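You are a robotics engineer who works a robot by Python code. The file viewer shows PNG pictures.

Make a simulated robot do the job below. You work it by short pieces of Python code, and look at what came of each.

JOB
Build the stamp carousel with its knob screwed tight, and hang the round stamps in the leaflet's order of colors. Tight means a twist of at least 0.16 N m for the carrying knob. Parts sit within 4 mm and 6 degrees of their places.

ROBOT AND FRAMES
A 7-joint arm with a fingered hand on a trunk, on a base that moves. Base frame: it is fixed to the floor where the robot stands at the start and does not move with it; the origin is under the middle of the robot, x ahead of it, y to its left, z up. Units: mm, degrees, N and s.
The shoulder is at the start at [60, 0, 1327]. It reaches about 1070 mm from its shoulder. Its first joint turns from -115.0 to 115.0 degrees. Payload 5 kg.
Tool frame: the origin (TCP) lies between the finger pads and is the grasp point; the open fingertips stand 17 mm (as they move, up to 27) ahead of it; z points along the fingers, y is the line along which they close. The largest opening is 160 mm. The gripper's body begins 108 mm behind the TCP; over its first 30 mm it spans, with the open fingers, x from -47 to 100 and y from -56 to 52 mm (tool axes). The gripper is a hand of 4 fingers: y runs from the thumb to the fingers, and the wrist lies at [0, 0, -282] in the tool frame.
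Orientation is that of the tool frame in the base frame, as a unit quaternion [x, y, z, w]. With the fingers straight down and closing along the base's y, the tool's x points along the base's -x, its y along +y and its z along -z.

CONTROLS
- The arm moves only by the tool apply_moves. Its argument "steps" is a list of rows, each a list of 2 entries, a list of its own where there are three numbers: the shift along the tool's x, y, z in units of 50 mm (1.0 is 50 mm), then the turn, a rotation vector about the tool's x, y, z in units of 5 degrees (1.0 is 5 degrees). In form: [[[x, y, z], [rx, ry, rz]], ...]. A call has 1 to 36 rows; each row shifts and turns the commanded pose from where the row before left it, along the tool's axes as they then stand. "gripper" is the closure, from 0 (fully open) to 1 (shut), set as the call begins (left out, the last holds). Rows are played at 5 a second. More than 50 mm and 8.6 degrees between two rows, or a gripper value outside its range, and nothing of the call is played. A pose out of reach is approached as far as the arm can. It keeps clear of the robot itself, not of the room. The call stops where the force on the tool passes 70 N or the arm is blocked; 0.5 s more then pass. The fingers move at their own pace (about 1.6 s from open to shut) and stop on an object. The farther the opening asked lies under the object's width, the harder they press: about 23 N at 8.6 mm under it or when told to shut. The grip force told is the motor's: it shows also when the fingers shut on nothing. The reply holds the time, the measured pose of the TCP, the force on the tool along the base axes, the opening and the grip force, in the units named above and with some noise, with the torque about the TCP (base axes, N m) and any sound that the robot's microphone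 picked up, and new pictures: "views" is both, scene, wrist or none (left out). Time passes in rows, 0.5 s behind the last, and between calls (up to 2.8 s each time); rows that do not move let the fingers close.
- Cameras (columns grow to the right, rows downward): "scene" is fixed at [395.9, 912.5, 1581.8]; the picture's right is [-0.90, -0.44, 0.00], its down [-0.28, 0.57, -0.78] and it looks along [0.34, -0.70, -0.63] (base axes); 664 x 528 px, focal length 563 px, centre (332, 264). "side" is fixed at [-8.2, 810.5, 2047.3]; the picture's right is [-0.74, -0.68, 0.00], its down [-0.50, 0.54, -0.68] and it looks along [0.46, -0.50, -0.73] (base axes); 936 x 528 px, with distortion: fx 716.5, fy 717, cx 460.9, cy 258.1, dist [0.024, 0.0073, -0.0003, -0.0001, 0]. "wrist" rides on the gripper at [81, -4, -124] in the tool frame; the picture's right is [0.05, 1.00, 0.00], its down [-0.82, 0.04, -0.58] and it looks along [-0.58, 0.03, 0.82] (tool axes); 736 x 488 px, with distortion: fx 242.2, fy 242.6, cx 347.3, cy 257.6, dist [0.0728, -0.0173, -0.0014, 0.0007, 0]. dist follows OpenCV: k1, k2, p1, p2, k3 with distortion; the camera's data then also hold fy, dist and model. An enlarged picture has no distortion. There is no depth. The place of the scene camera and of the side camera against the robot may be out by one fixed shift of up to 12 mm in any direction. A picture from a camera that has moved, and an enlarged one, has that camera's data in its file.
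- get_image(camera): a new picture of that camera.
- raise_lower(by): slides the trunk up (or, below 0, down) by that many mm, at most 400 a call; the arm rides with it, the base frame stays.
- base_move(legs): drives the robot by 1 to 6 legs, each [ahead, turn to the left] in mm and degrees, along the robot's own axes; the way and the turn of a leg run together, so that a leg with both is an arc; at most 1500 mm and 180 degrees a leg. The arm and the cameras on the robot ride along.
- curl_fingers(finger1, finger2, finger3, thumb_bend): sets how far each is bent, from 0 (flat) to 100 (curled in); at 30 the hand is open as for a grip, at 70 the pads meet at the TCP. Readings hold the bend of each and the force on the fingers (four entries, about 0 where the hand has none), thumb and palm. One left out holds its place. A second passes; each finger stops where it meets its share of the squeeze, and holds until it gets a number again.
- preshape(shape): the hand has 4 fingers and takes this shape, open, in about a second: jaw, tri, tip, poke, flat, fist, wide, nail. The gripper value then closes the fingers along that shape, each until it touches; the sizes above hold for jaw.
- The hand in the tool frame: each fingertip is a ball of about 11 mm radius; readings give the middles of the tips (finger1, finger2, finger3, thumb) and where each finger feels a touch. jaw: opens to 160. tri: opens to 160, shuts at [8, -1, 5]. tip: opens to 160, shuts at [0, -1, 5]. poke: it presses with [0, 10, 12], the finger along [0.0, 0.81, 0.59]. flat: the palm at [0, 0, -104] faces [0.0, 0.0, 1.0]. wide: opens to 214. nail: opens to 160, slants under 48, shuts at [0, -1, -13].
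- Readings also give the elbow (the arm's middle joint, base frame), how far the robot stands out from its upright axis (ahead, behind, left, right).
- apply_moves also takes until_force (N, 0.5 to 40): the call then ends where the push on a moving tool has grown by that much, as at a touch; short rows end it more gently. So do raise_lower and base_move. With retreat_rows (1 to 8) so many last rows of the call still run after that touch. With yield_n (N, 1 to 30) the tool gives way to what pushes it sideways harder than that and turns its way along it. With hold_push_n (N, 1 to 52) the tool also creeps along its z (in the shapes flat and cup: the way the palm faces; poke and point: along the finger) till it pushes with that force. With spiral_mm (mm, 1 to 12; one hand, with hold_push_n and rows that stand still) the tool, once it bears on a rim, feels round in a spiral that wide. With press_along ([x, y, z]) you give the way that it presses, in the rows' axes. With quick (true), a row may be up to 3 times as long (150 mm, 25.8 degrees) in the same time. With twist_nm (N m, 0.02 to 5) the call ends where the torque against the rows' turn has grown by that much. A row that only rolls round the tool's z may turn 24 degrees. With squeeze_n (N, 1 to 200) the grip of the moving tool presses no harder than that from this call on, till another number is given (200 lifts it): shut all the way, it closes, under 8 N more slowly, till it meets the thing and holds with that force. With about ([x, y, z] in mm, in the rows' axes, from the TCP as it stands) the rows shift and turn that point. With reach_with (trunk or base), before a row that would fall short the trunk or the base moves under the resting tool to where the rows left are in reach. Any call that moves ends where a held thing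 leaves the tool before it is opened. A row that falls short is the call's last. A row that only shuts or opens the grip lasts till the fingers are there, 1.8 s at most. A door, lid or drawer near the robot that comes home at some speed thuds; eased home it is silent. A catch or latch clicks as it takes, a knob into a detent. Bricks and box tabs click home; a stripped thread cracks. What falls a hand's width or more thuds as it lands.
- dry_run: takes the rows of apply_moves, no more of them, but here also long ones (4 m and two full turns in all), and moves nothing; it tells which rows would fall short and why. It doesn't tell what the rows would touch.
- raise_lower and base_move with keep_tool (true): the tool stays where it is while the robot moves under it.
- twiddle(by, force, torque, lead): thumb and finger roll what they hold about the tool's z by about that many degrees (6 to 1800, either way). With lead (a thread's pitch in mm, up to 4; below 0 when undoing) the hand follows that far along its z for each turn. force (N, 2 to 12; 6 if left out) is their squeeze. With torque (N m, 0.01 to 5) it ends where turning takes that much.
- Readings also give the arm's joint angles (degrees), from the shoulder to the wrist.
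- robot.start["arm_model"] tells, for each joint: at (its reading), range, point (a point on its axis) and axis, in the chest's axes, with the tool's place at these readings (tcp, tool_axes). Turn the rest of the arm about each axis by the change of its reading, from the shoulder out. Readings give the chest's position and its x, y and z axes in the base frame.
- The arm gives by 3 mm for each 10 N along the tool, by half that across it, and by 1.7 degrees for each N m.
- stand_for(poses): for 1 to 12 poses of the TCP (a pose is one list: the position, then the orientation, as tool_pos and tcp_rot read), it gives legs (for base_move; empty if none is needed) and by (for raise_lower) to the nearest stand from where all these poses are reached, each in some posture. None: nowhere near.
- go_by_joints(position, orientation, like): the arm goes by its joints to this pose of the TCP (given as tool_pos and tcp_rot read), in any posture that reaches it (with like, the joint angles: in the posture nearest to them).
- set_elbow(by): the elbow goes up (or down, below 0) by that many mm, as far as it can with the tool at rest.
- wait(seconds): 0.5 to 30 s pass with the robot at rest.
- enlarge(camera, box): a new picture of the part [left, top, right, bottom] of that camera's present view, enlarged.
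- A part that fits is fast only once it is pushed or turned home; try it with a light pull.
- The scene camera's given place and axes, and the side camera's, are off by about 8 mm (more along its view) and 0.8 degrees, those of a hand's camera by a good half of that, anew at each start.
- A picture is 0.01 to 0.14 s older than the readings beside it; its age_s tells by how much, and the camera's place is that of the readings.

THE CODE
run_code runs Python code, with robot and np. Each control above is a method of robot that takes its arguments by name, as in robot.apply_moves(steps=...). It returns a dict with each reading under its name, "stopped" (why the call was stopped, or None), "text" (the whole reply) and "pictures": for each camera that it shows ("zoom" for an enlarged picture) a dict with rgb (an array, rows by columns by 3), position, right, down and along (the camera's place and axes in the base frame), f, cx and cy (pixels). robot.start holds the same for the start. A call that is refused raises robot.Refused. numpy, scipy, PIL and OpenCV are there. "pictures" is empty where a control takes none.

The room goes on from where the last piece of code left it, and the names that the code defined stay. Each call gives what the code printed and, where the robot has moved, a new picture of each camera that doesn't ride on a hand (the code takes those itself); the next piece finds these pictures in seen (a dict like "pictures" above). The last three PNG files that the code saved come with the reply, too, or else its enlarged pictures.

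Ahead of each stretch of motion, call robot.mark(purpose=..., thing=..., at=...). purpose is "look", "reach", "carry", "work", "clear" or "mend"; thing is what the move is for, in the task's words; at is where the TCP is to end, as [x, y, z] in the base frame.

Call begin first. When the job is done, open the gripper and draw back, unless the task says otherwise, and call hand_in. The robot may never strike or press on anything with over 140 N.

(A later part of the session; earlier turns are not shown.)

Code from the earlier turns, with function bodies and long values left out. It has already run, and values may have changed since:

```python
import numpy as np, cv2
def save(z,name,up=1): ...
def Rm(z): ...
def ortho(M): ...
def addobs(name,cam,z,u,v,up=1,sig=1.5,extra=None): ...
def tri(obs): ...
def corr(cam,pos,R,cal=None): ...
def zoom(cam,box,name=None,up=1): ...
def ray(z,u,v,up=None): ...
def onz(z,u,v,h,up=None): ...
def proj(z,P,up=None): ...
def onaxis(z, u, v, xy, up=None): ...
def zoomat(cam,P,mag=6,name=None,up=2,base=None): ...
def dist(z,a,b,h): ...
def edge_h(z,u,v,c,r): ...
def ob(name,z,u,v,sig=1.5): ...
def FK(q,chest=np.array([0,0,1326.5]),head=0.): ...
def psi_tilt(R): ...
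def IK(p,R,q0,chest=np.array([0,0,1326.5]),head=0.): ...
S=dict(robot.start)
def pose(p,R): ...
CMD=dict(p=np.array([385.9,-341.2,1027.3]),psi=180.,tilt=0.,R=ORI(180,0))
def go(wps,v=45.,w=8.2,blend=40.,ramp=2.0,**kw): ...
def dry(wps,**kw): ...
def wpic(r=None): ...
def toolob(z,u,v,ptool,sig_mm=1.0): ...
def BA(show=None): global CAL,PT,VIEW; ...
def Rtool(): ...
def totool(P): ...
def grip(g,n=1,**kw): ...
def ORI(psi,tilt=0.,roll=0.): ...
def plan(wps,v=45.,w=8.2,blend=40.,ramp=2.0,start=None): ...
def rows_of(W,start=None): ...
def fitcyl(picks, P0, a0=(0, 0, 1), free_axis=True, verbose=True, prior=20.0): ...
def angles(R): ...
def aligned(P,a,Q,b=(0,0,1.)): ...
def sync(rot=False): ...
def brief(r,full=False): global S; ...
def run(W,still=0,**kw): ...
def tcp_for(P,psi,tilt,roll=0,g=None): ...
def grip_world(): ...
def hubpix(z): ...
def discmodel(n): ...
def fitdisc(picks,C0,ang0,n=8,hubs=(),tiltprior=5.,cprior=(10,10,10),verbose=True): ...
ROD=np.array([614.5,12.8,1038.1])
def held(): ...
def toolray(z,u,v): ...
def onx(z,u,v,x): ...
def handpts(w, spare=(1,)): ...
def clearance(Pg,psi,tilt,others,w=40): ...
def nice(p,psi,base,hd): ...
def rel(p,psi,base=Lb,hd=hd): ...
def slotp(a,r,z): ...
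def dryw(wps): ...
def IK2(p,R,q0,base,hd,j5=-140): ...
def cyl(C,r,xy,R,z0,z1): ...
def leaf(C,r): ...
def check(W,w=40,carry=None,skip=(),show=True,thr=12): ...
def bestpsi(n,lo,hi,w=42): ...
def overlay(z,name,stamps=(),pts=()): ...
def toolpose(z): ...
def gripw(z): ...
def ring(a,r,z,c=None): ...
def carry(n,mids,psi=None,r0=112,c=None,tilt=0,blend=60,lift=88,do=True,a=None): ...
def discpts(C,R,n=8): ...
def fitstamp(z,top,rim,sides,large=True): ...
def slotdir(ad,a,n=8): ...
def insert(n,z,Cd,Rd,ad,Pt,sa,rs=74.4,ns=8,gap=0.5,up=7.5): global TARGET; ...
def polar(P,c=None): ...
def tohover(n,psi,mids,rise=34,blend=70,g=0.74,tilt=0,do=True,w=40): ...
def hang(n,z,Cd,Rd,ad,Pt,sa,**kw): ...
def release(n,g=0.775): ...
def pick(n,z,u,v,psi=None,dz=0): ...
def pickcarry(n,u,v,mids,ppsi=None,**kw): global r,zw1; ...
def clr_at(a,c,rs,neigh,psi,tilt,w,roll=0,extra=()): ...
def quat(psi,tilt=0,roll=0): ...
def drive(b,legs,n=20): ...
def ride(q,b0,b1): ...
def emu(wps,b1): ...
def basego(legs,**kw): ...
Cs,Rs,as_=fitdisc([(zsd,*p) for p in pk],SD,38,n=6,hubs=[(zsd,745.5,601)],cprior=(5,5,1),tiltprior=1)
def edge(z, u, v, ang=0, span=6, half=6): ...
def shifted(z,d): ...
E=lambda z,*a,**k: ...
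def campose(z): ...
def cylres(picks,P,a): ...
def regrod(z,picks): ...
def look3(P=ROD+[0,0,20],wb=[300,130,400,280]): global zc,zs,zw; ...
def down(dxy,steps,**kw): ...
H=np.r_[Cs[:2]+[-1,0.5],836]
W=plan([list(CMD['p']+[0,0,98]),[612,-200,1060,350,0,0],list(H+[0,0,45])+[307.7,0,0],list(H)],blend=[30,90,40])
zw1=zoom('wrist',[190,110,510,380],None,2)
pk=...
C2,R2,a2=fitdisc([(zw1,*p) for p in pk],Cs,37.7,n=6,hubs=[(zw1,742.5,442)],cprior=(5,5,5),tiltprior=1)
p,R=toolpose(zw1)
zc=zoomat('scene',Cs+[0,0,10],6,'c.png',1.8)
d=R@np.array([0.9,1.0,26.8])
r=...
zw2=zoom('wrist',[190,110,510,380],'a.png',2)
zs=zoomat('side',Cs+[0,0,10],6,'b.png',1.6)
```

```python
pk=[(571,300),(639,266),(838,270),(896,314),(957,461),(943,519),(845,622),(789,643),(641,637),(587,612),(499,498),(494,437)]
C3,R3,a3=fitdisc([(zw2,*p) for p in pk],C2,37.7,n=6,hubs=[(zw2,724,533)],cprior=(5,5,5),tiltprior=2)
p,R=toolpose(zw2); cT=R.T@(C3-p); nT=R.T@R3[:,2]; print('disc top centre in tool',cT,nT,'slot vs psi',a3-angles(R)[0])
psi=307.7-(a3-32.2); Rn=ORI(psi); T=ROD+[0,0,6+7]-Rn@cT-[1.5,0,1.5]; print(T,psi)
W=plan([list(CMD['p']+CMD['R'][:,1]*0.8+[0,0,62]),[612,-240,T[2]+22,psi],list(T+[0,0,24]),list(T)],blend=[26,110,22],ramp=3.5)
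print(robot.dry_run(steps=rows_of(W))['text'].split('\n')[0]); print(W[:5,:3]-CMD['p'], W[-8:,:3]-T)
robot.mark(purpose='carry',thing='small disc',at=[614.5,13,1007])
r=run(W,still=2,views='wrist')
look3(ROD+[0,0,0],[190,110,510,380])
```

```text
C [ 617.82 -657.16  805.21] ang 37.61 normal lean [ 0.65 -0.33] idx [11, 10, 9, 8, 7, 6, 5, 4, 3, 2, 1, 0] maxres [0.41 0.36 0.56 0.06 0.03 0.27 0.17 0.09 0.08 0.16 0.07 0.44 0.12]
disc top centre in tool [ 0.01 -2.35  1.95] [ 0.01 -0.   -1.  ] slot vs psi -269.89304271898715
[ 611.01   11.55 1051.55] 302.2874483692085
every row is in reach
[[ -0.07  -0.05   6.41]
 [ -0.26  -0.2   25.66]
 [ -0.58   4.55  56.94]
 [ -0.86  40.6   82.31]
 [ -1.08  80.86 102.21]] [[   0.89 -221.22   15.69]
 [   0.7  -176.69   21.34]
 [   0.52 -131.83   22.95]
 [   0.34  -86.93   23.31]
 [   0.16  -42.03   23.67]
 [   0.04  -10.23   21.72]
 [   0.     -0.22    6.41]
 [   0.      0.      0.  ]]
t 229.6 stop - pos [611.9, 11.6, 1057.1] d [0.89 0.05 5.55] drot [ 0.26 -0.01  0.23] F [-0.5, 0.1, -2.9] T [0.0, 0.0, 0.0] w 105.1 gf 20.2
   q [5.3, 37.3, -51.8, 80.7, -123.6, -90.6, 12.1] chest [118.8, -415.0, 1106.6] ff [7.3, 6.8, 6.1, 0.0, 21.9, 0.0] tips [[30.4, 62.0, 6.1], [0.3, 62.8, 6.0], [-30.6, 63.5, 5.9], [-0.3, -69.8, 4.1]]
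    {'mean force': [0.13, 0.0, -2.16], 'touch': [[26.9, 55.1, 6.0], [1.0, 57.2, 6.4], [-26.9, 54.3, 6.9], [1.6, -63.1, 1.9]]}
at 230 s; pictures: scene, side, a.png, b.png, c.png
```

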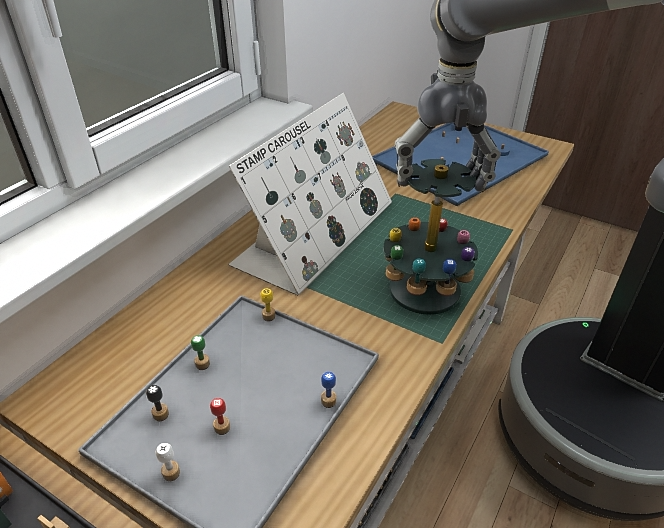

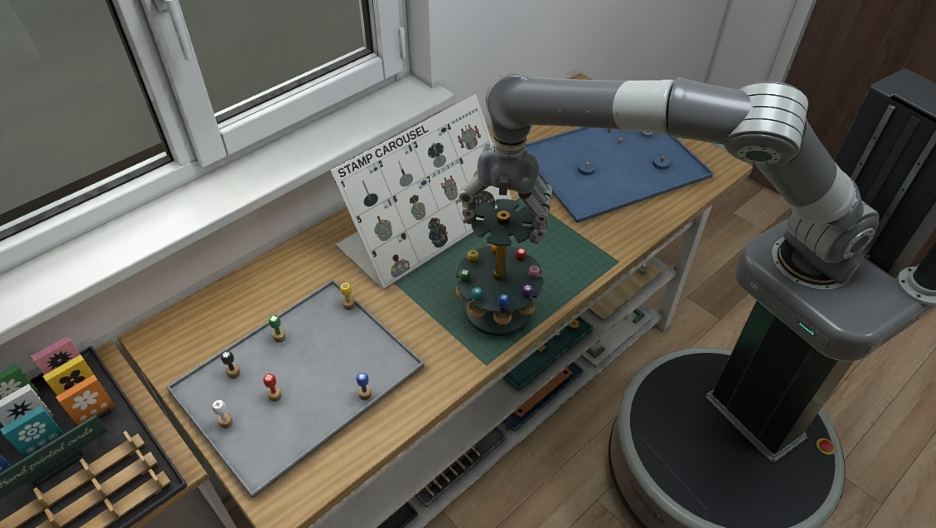

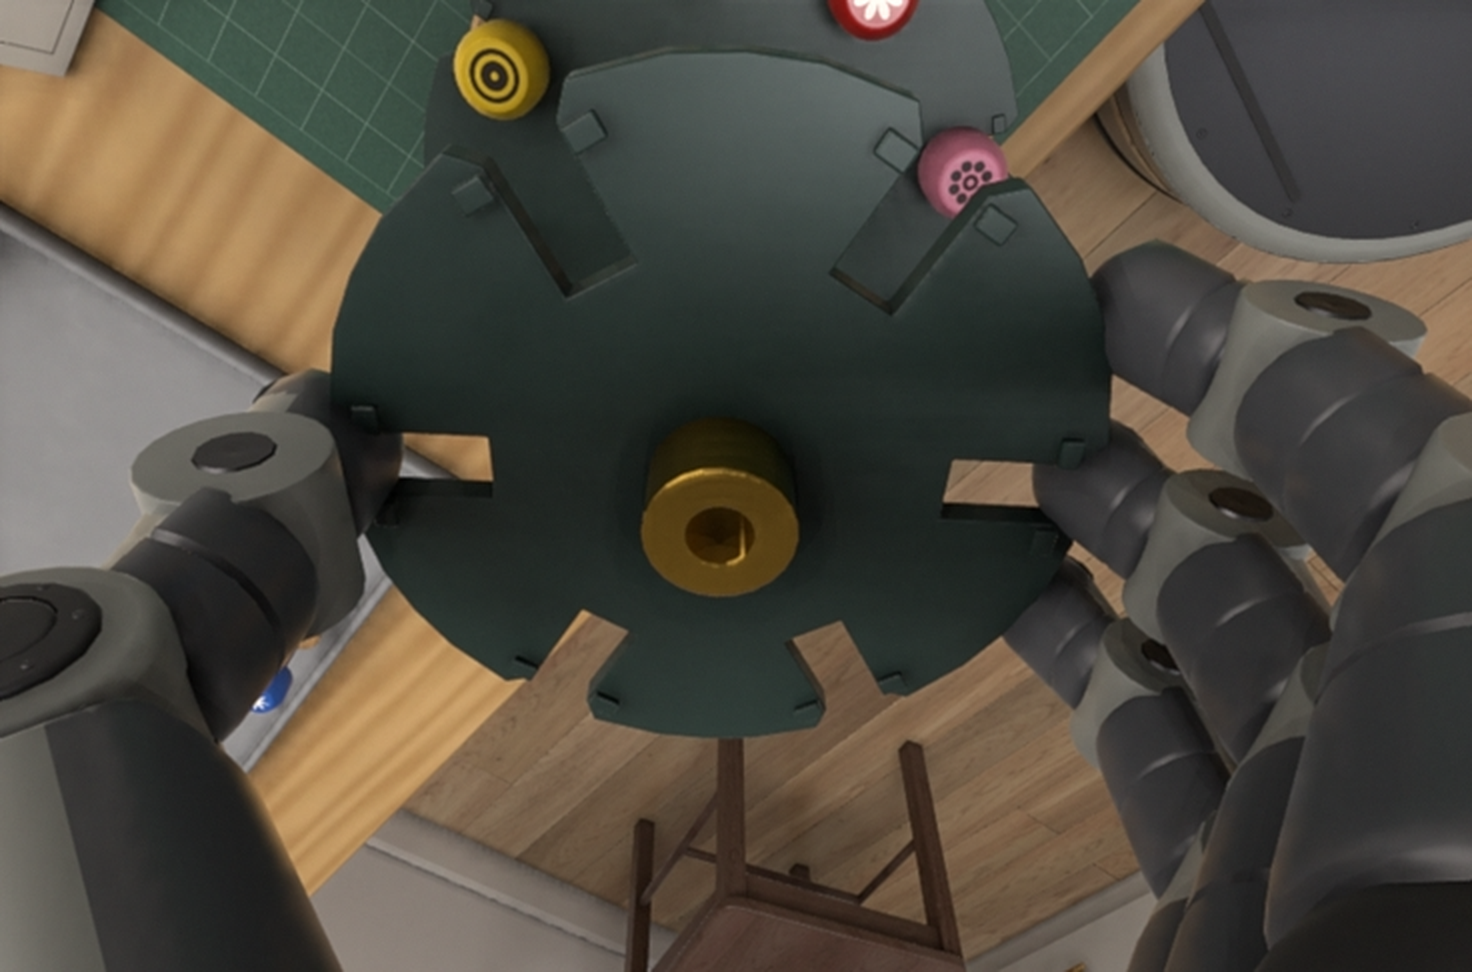

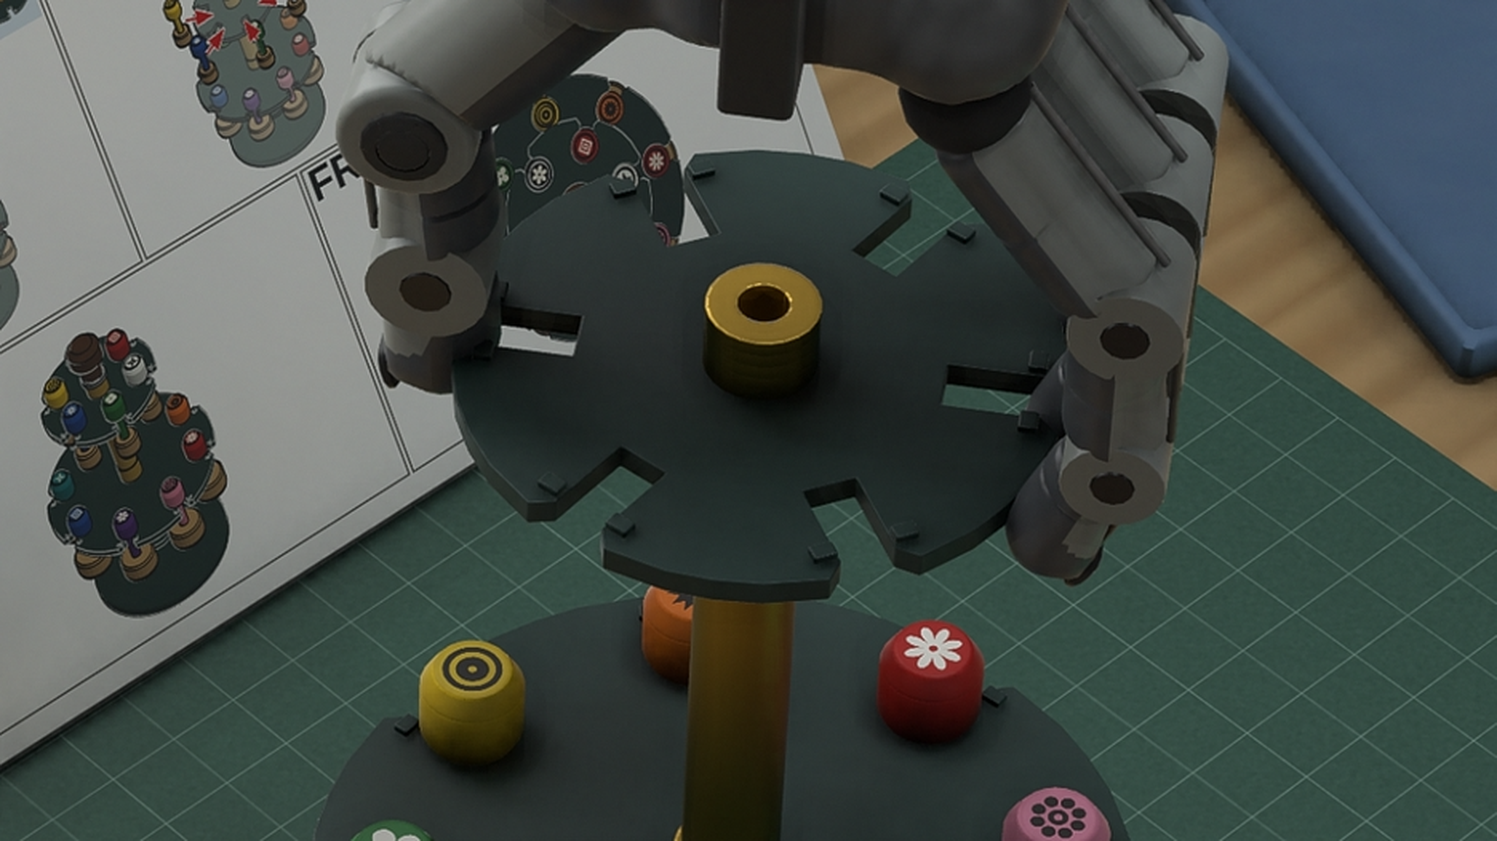

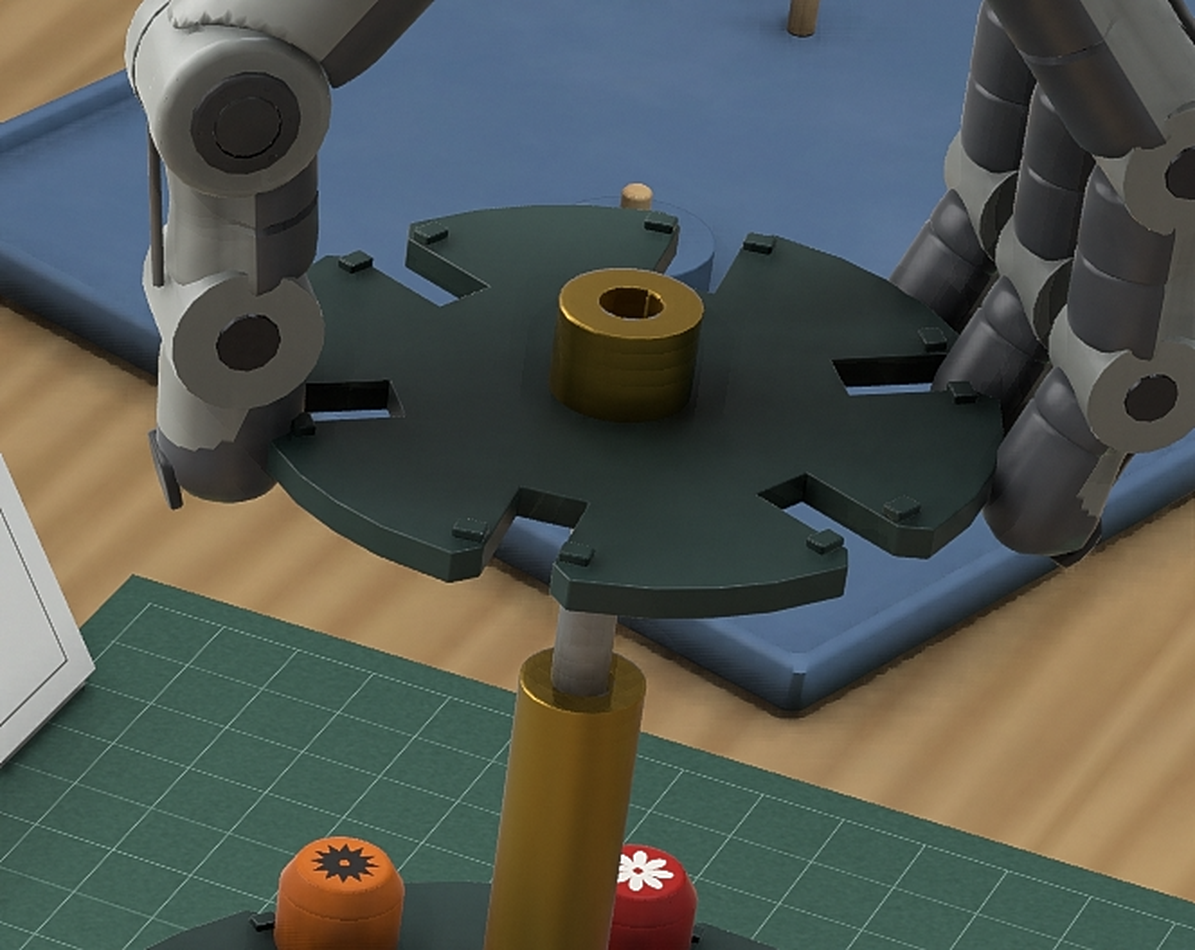

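```python
def circ_edges(z,C,n,r,angs,span=4):
    n=np.array(n,float); e1=np.cross([0,1,0],n); e1/=np.linalg.norm(e1); e2=np.cross(n,e1); out=[]
    for t in np.radians(angs):
        f=lambda t:proj(z,C+r*(np.cos(t)*e1+np.sin(t)*e2))
        p=f(t); d=f(t+.01)-p; out.append(edge(z,*p,np.degrees(np.arctan2(d[1],d[0]))+90,span=span,half=1.5))
    return out
print('rod in scene',cylres([(*E(zc,555,640),'side',5,0),(*E(zc,614,640),'side',5,0)],ROD,np.array([0,0,1.])))
P0,_=fitcyl([(zc,631.5,303,'ctr',0,0),(zs,763.5,303.5,'ctr',0,0)],ROD+[0,0,32],free_axis=False); print(P0-ROD)
P=P0
for it in range(2):
    pk=[]
    for z,b in((zc,104),(zs,128)):
        pk+=[(z,*q,'rim',11.8,-0.2) for q in circ_edges(z,P,[0,0,1],11.8,np.arange(b+100,b+261,20))]
        pk+=[(z,*q,'rim',5.4,0) for q in circ_edges(z,P,[0,0,1],5.4,np.arange(0,360,30))]
    P,_=fitcyl(pk,P,free_axis=False,verbose=False); print(P-ROD,np.round(cylres(pk,P,np.array([0,0,1.])),1))
pks=[(zc,*p) for p in [(489,286),(441,306),(393,379),(404,416),(519,487),(588,502),(757,495),(806,473),(847,396),(832,359)]]+[(zs,*p) for p in [(718,234),(583,315),(575,356),(621,448),(665,473),(804,491),(857,479),(942,404),(948,365),(893,276),(852,250)]]
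C4,R4,a4=fitdisc(pks,P-[0,0,15.8],32.2,n=6,hubs=[(zc,*proj(zc,P)),(zs,*proj(zs,P))],cprior=(5,5,5),tiltprior=5); print(C4-ROD, C4+R4[:,2]*15.8-ROD)
```

```text
rod in scene [-0.08 -0.07]
P [ 614.95   10.44 1071.35] lean deg [0. 0.] sd [0.2  0.37 0.31] [5.73 5.73] res [-0.   -0.01  0.    0.01]
[ 0.45 -2.36 33.25]
[ 0.6  -2.54 33.27] [ 0.2  0.2  0.2  0.2  0.2  0.2  0.2  0.2  0.2 -0.2 -0.   0.   0.1 -0.   0.   0.1 -0.3 -0.4 -0.2 -0.3 -0.2  0.2  0.1  0.1  0.2  0.1  0.2  0.2  0.1
  0.1 -0.2 -0.1  0.   0.1  0.1  0.1  0.   0.  -0.2 -0.2 -0.2 -0.2]
[ 0.59 -2.51 33.29] [ 0.2  0.2  0.2  0.2  0.2  0.2  0.2  0.2  0.2 -0.2 -0.  -0.   0.1 -0.   0.   0.1 -0.4 -0.4 -0.2 -0.2 -0.2  0.2  0.1  0.1  0.2  0.1  0.2  0.2  0.1
  0.1 -0.2 -0.1 -0.   0.   0.1  0.1  0.   0.  -0.2 -0.2 -0.2 -0.2]
C [ 615.06   10.29 1055.07] ang 32.26 normal lean [-0.27 -0.11] idx [10, 11, 0, 1, 2, 3, 4, 5, 6, 7, 10, 0, 1, 2, 3, 4, 5, 6, 7, 8, 9] maxres [0.1  0.16 0.46 0.19 0.44 0.03 0.15 0.09 0.34 0.27 0.22 0.4  0.42 0.23 0.05 0.1  0.29 0.23 0.06 0.51 0.16 0.46 0.41]
[ 0.56 -2.51 16.97] [ 0.49 -2.54 32.77]
at 230 s; pictures: none, as the robot has not moved
```

```python
def fithub(P):
    for it in range(3):
        pk=[]
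        for z,b in((zc,104),(zs,128)):
            pk+=[(z,*q,'rim',12,-0.2) for q in circ_edges(z,P,[0,0,1],12,np.arange(b+100,b+261,20),span=7 if it==0 else 4)]
            pk+=[(z,*q,'rim',5.4,0) for q in circ_edges(z,P,[0,0,1],5.4,np.arange(0,360,30),span=7 if it==0 else 4)]
        P,_=fitcyl(pk,P,free_axis=False,verbose=False)
    print('hub top - ROD',P-ROD,'rms',cylres(pk,P,np.array([0,0,1.])).std()); return P
r=down([-0.55,2.5],[3,7,9],still=1,until_force=3,views='wrist')
look3(ROD+[0,0,0],[190,110,510,380])
P=fithub(ROD+[0,0,24.2]); overlay(zs,'b.png',pts=[P]); overlay(zc,'c.png',pts=[P])
```

```text
t 230.9 stop - pos [611.4, 13.1, 1048.5] d [ 0.94 -0.95  5.95] drot [ 0.26 -0.01  0.23] F [0.0, -0.4, -1.8] T [0.0, 0.02, 0.03] w 105.1 gf 19.7
   q [5.0, 37.8, -51.7, 81.3, -123.6, -89.4, 11.5] chest [118.8, -415.0, 1106.6] ff [7.3, 6.9, 5.9, 0.0, 22.0, 0.0] tips [[30.4, 62.0, 6.1], [0.3, 62.8, 6.0], [-30.6, 63.5, 5.9], [-0.3, -69.8, 4.1]]
    {'touch': [[27.6, 54.8, 5.9], [1.7, 57.3, 6.4], [-26.7, 55.6, 6.4], [0.5, -63.3, 1.8]]}
hub top - ROD [-0.56  0.11 24.47] rms 0.13197496802578487
at 231 s; pictures: scene, side, a.png, b.png, c.png
```

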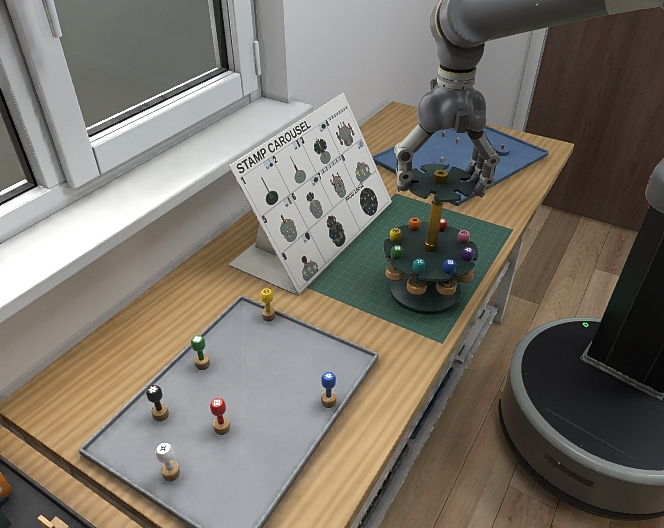

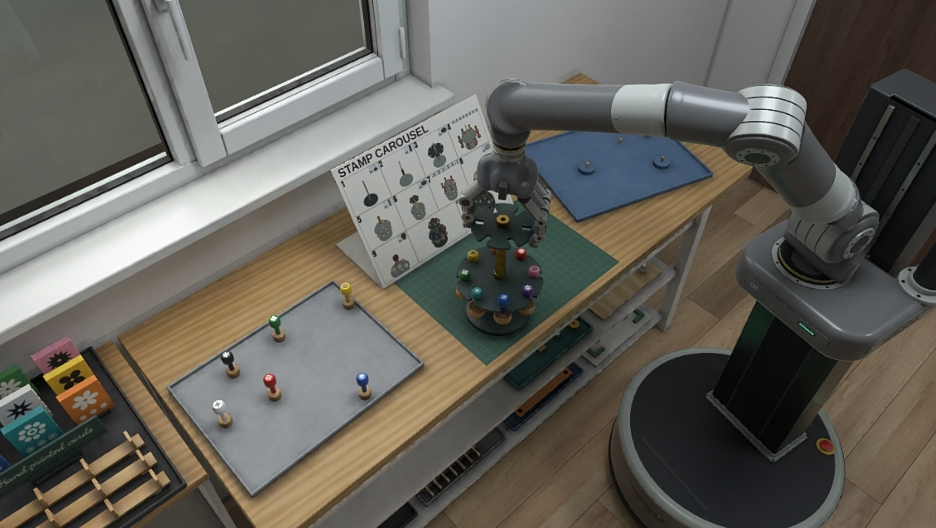

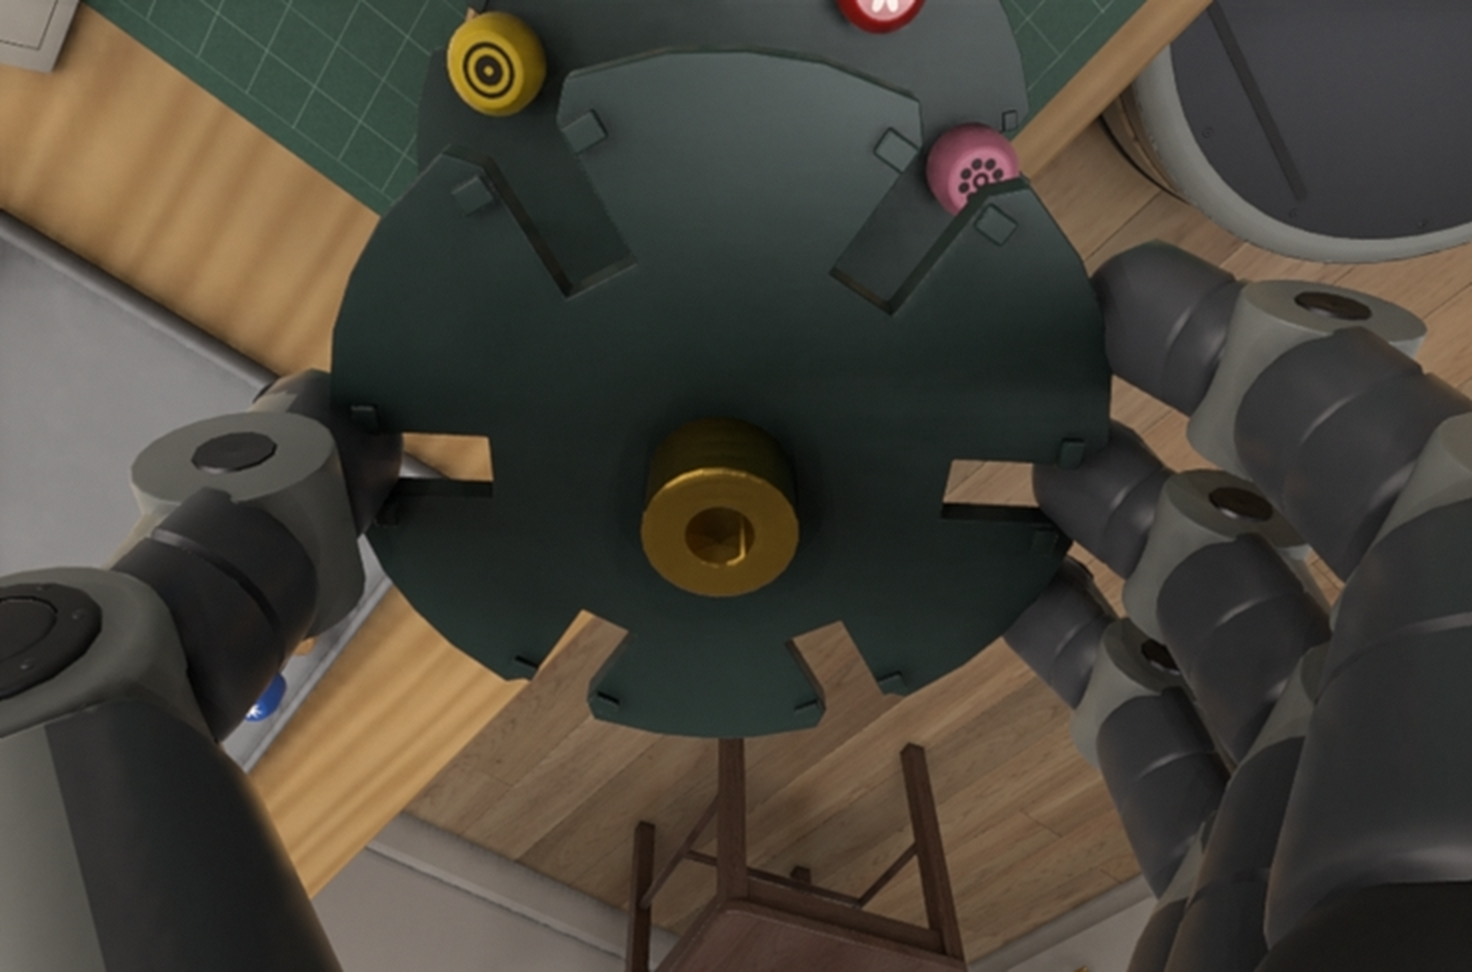

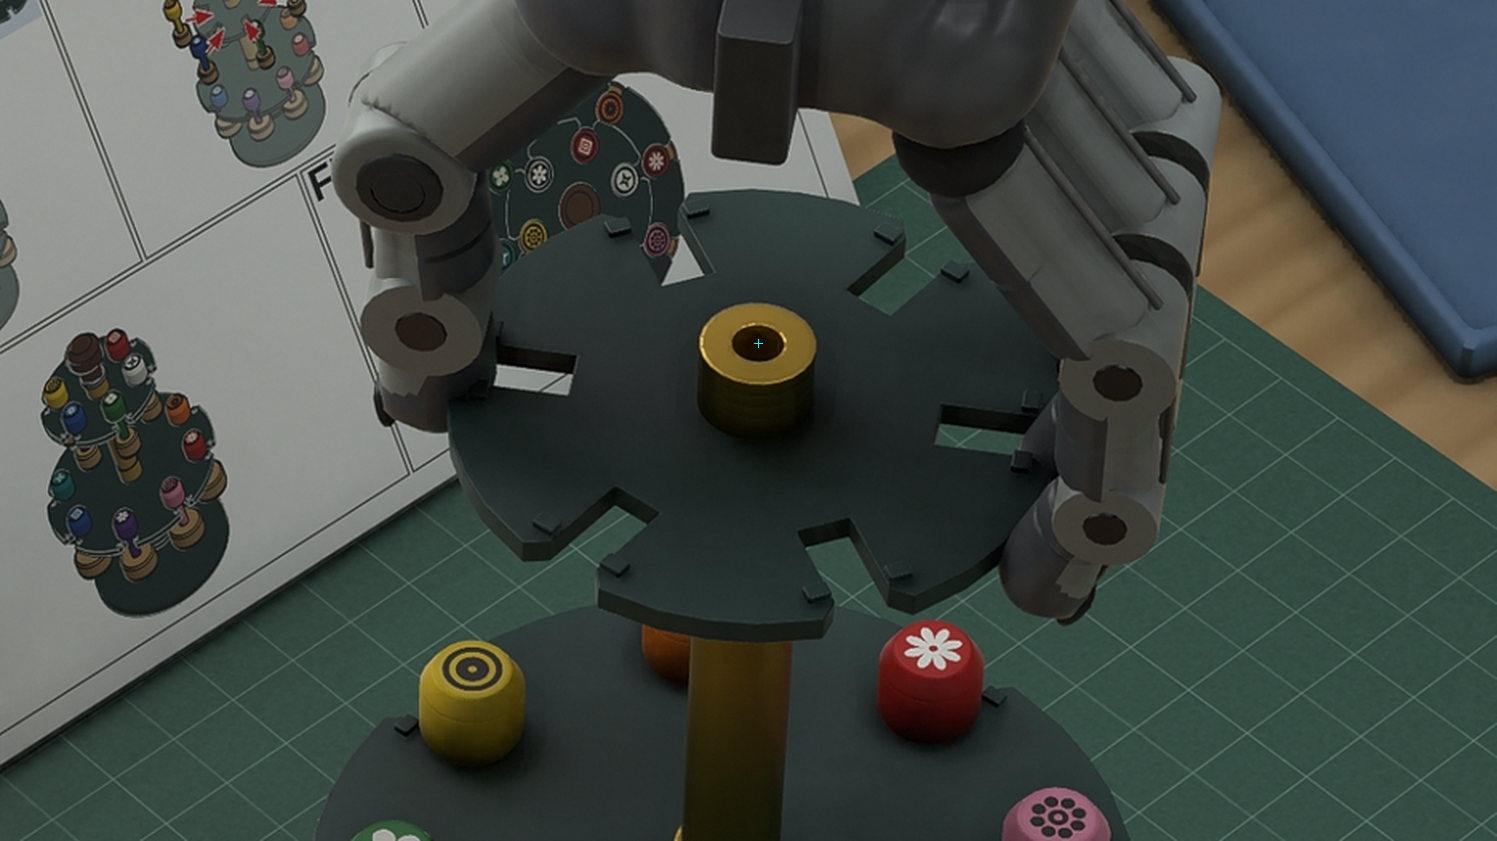

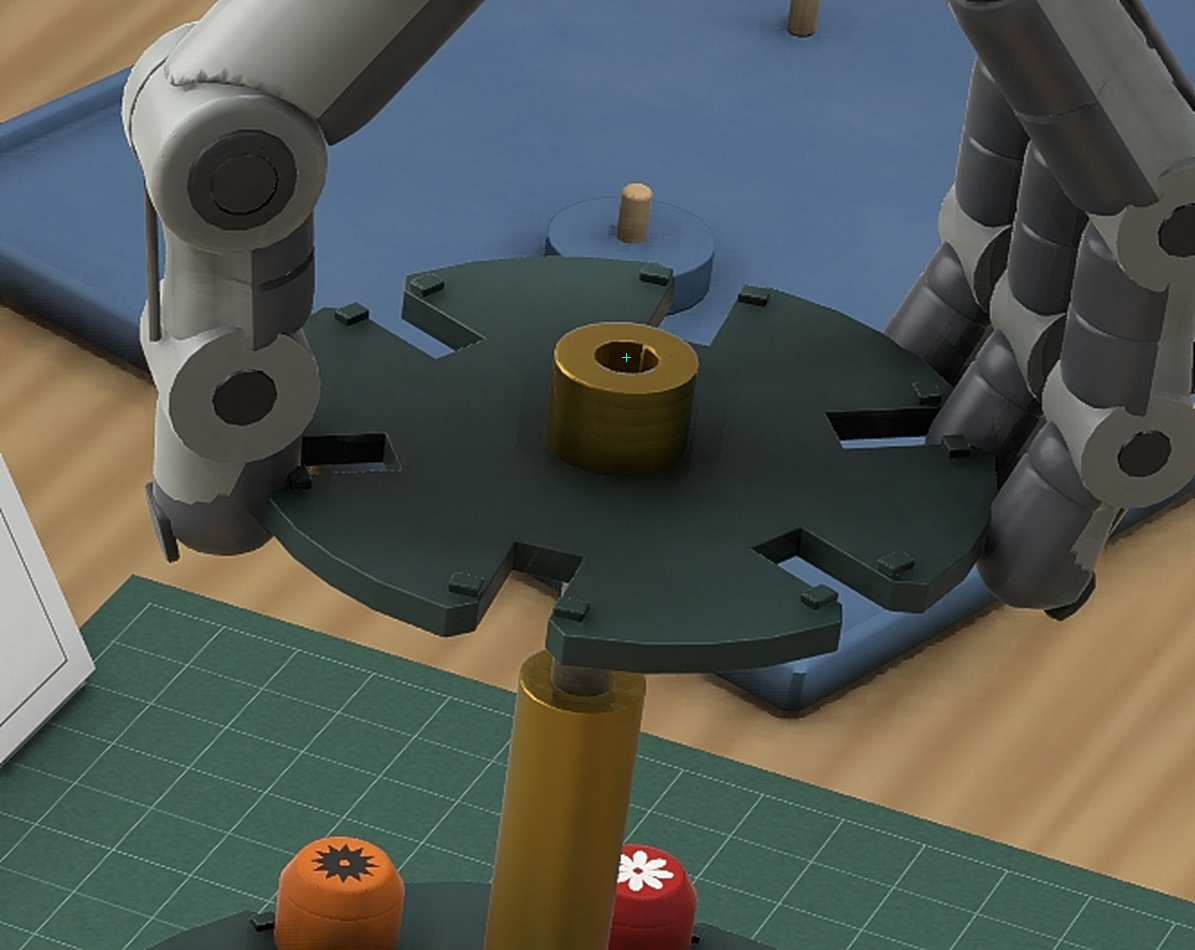

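```python
z0=S['tool_pos'][2]
r=down([0.45,-0.1],[0.6,1.5,3,4.5,6,8,11,16,23,30,36,39,41,43],until_force=4,views='wrist')
print('went down',z0-S['tool_pos'][2])
look3(ROD+[0,0,-20],[190,110,510,380])
P=fithub(ROD+[0,0,24.47-(z0-S['tool_pos'][2])])
```

```text
t 233.4 stop stopped in row 10: the force on the tool changed by as much as was ask pos [611.4, 14.1, 1030.6] d [0.49 0.15 0.  ] drot [ 0.26 -0.01  0.23] F [-0.5, -1.0, -1.8] T [-0.02, 0.03, 0.02] w 104.9 gf 20.1
   q [5.0, 38.9, -51.5, 82.5, -123.5, -87.2, 9.9] chest [118.7, -415.1, 1106.5] ff [7.9, 7.7, 6.5, 0.0, 22.6, 0.0] tips [[30.4, 62.0, 6.1], [0.3, 62.8, 6.0], [-30.6, 63.5, 5.9], [-0.3, -69.8, 4.1]]
    {'touch': [[26.6, 54.9, 6.7], [0.8, 56.6, 5.4], [-26.5, 54.8, 6.6], [0.7, -63.5, 1.8]]}
went down 17.90000000000009
hub top - ROD [0.27 0.38 7.98] rms 0.11919984165491669
at 233 s; pictures: scene, side, a.png, b.png, c.png
```

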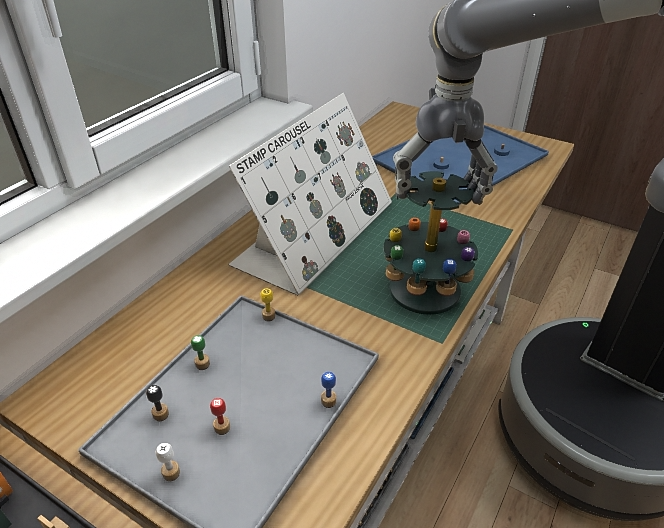

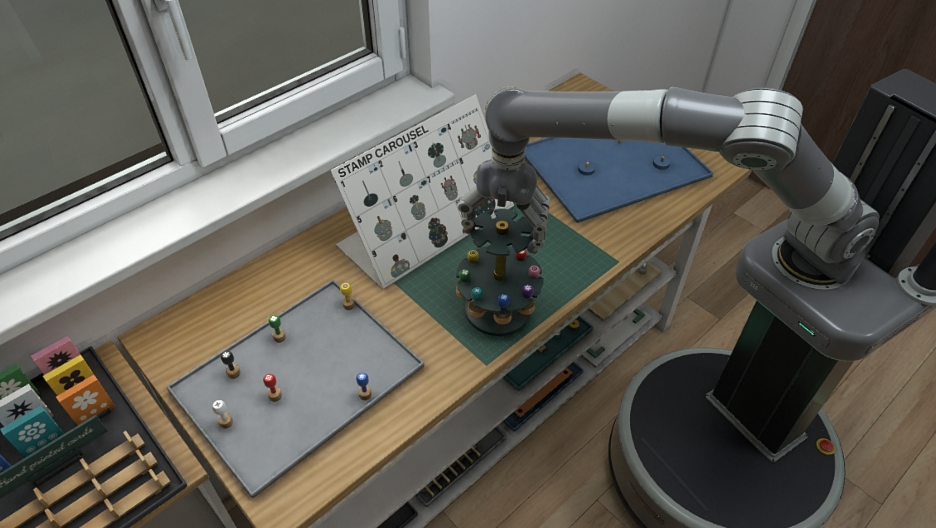

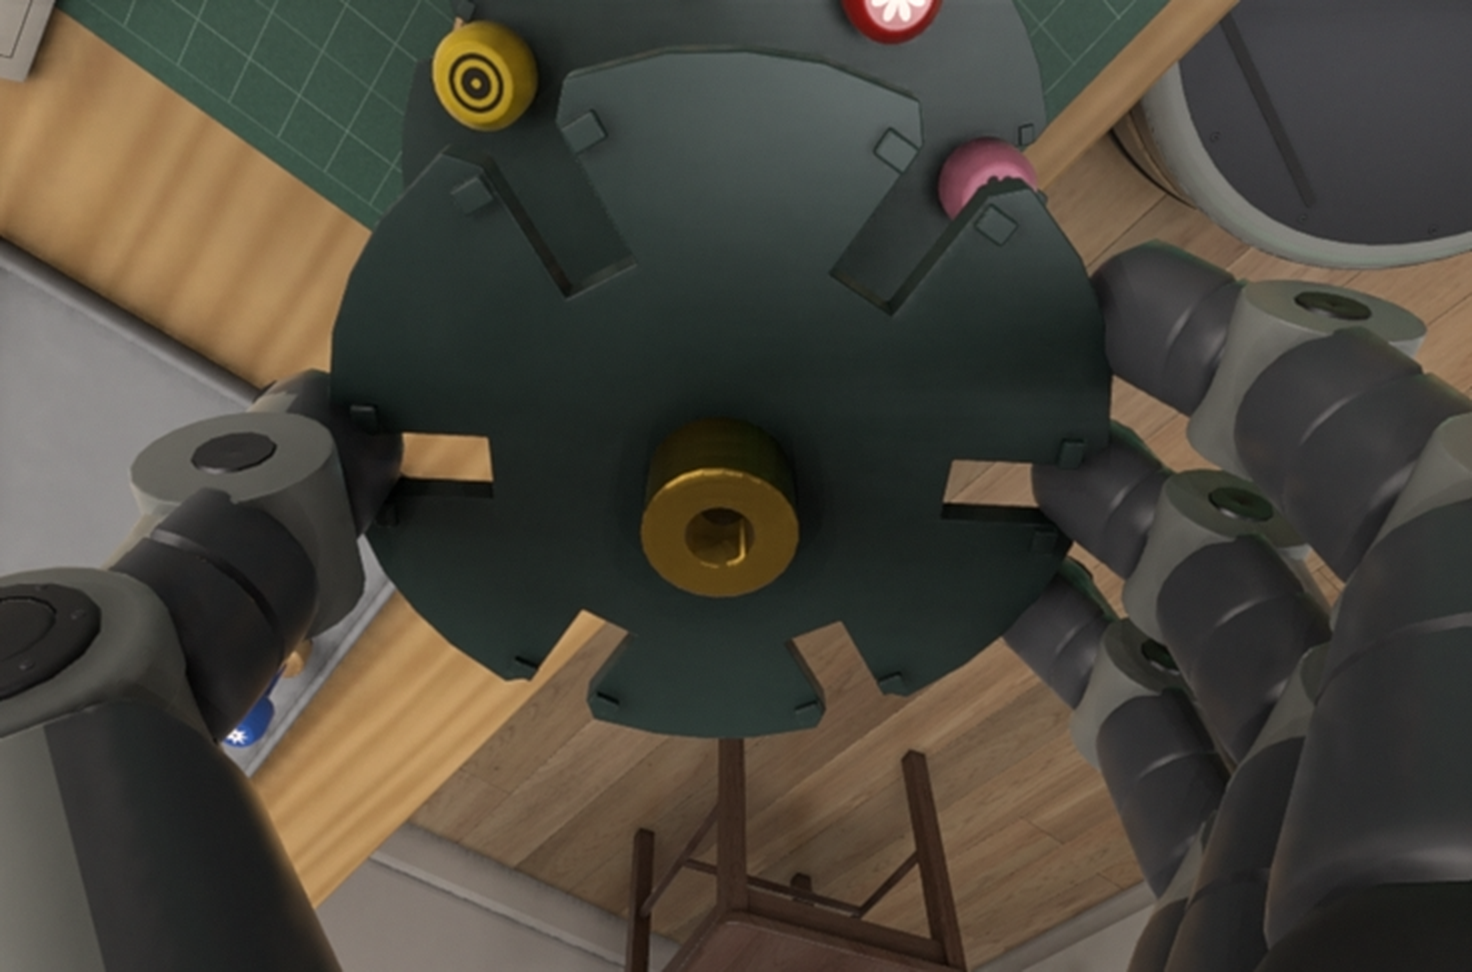

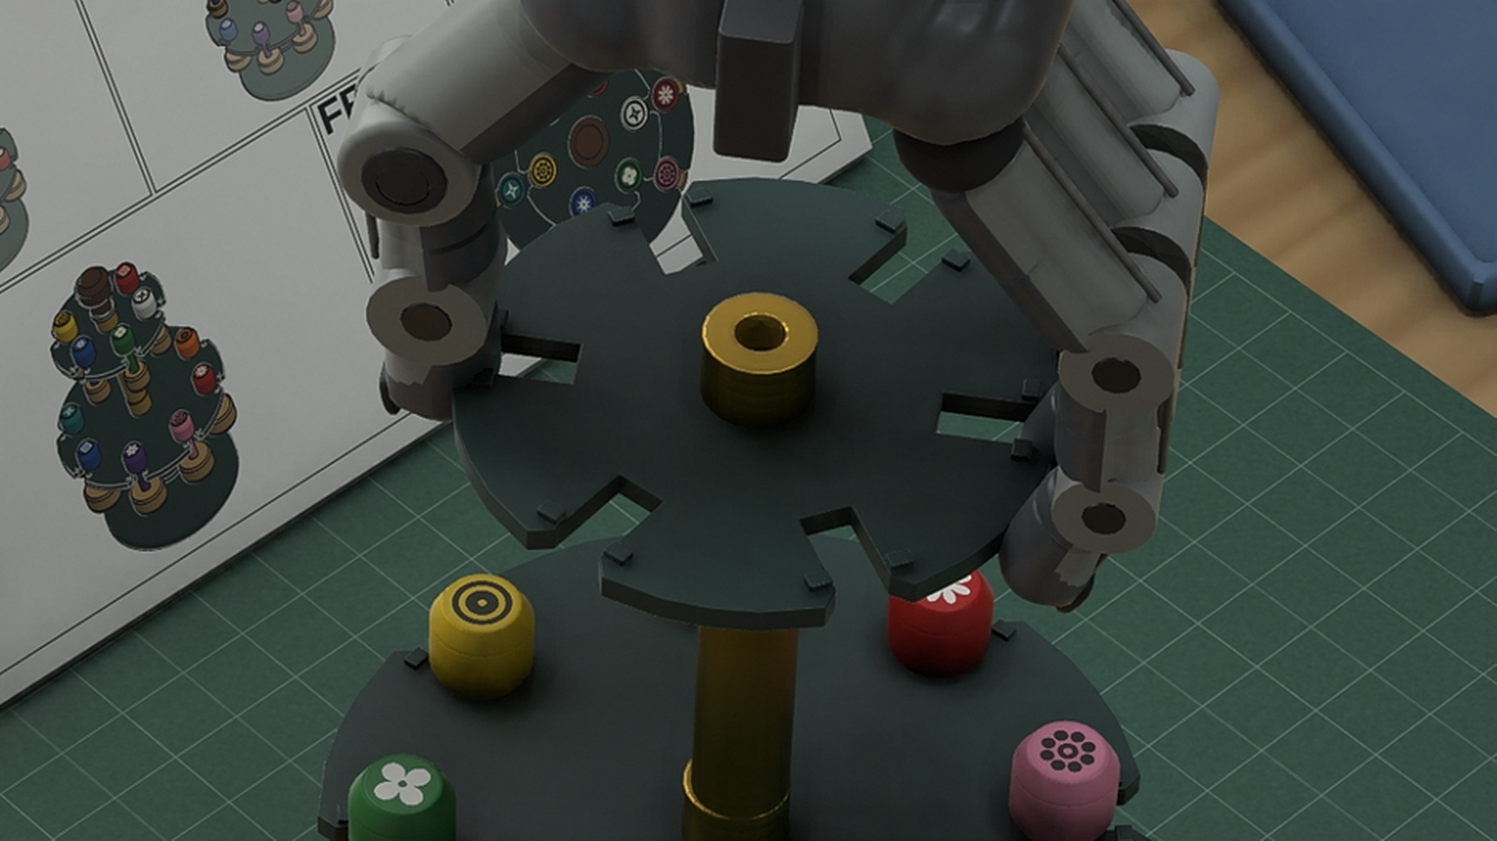

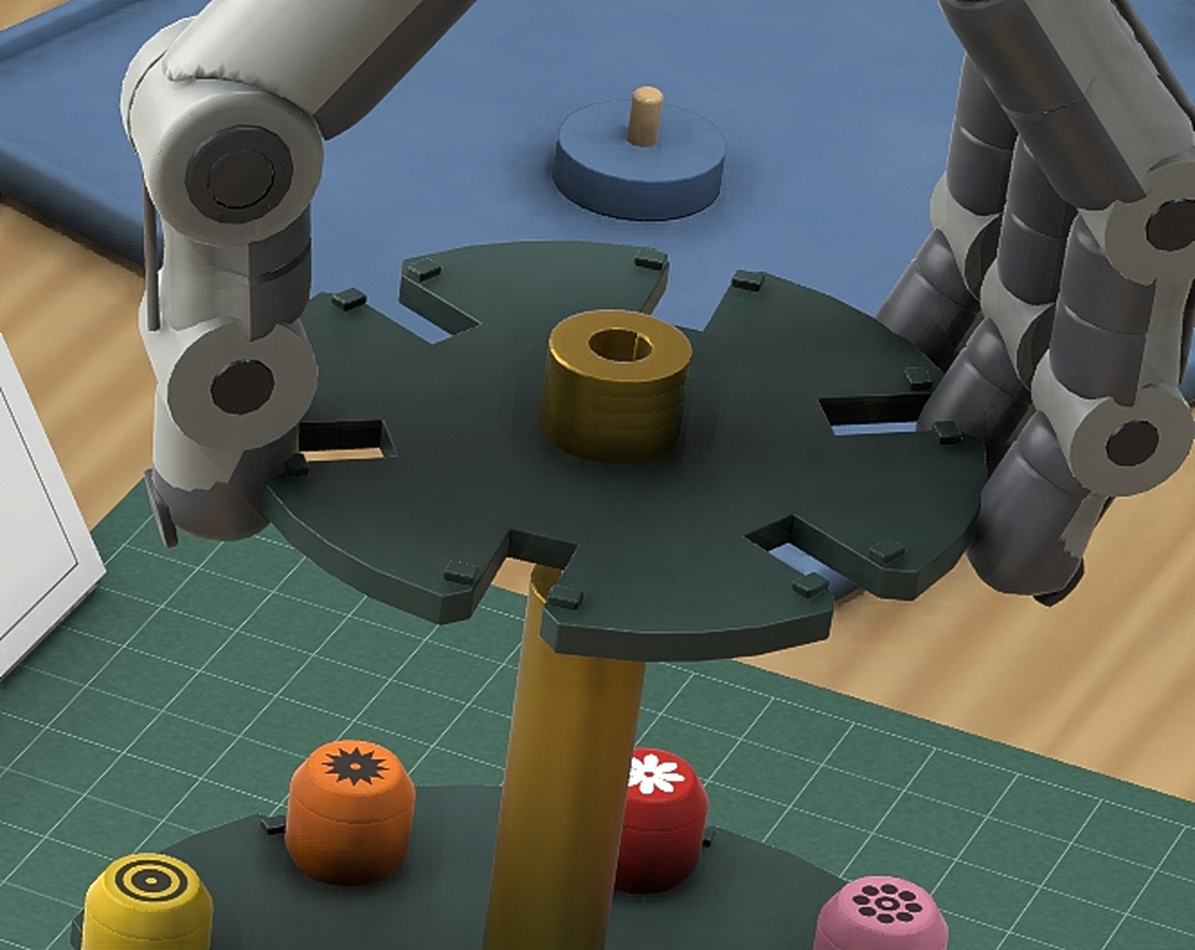

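```python
z0=S['tool_pos'][2]
r=down([-0.3,-0.4],[-0.3,0.5,1.5,3,6,11,16,20,23,25,27],until_force=4,views='wrist')
print('went down',z0-S['tool_pos'][2])
look3(ROD+[0,0,-20],[190,110,510,380])
P=fithub(ROD+[0,0,8-(z0-S['tool_pos'][2])])
```

```text
t 234.8 stop stopped in row 5: the force on the tool changed by as much as was aske pos [611.4, 14.1, 1030.6] d [0.49 0.15 0.  ] drot [ 0.26 -0.01  0.23] F [-0.8, -0.7, -2.2] T [-0.03, 0.02, 0.02] w 104.9 gf 19.7
   q [5.0, 38.8, -51.5, 82.5, -123.5, -87.2, 9.9] chest [118.7, -415.1, 1106.5] ff [8.1, 7.7, 6.4, 0.0, 22.9, 0.0] tips [[30.4, 62.0, 6.1], [0.3, 62.8, 6.0], [-30.6, 63.5, 5.9], [-0.3, -69.8, 4.1]]
    {'touch': [[27.2, 55.2, 5.8], [1.3, 56.8, 5.6], [-26.7, 55.1, 5.6], [0.1, -63.2, 2.1]]}
went down 0.0
hub top - ROD [0.3  0.34 7.94] rms 0.11889907497166864
at 235 s; pictures: scene, side, a.png, b.png, c.png
```

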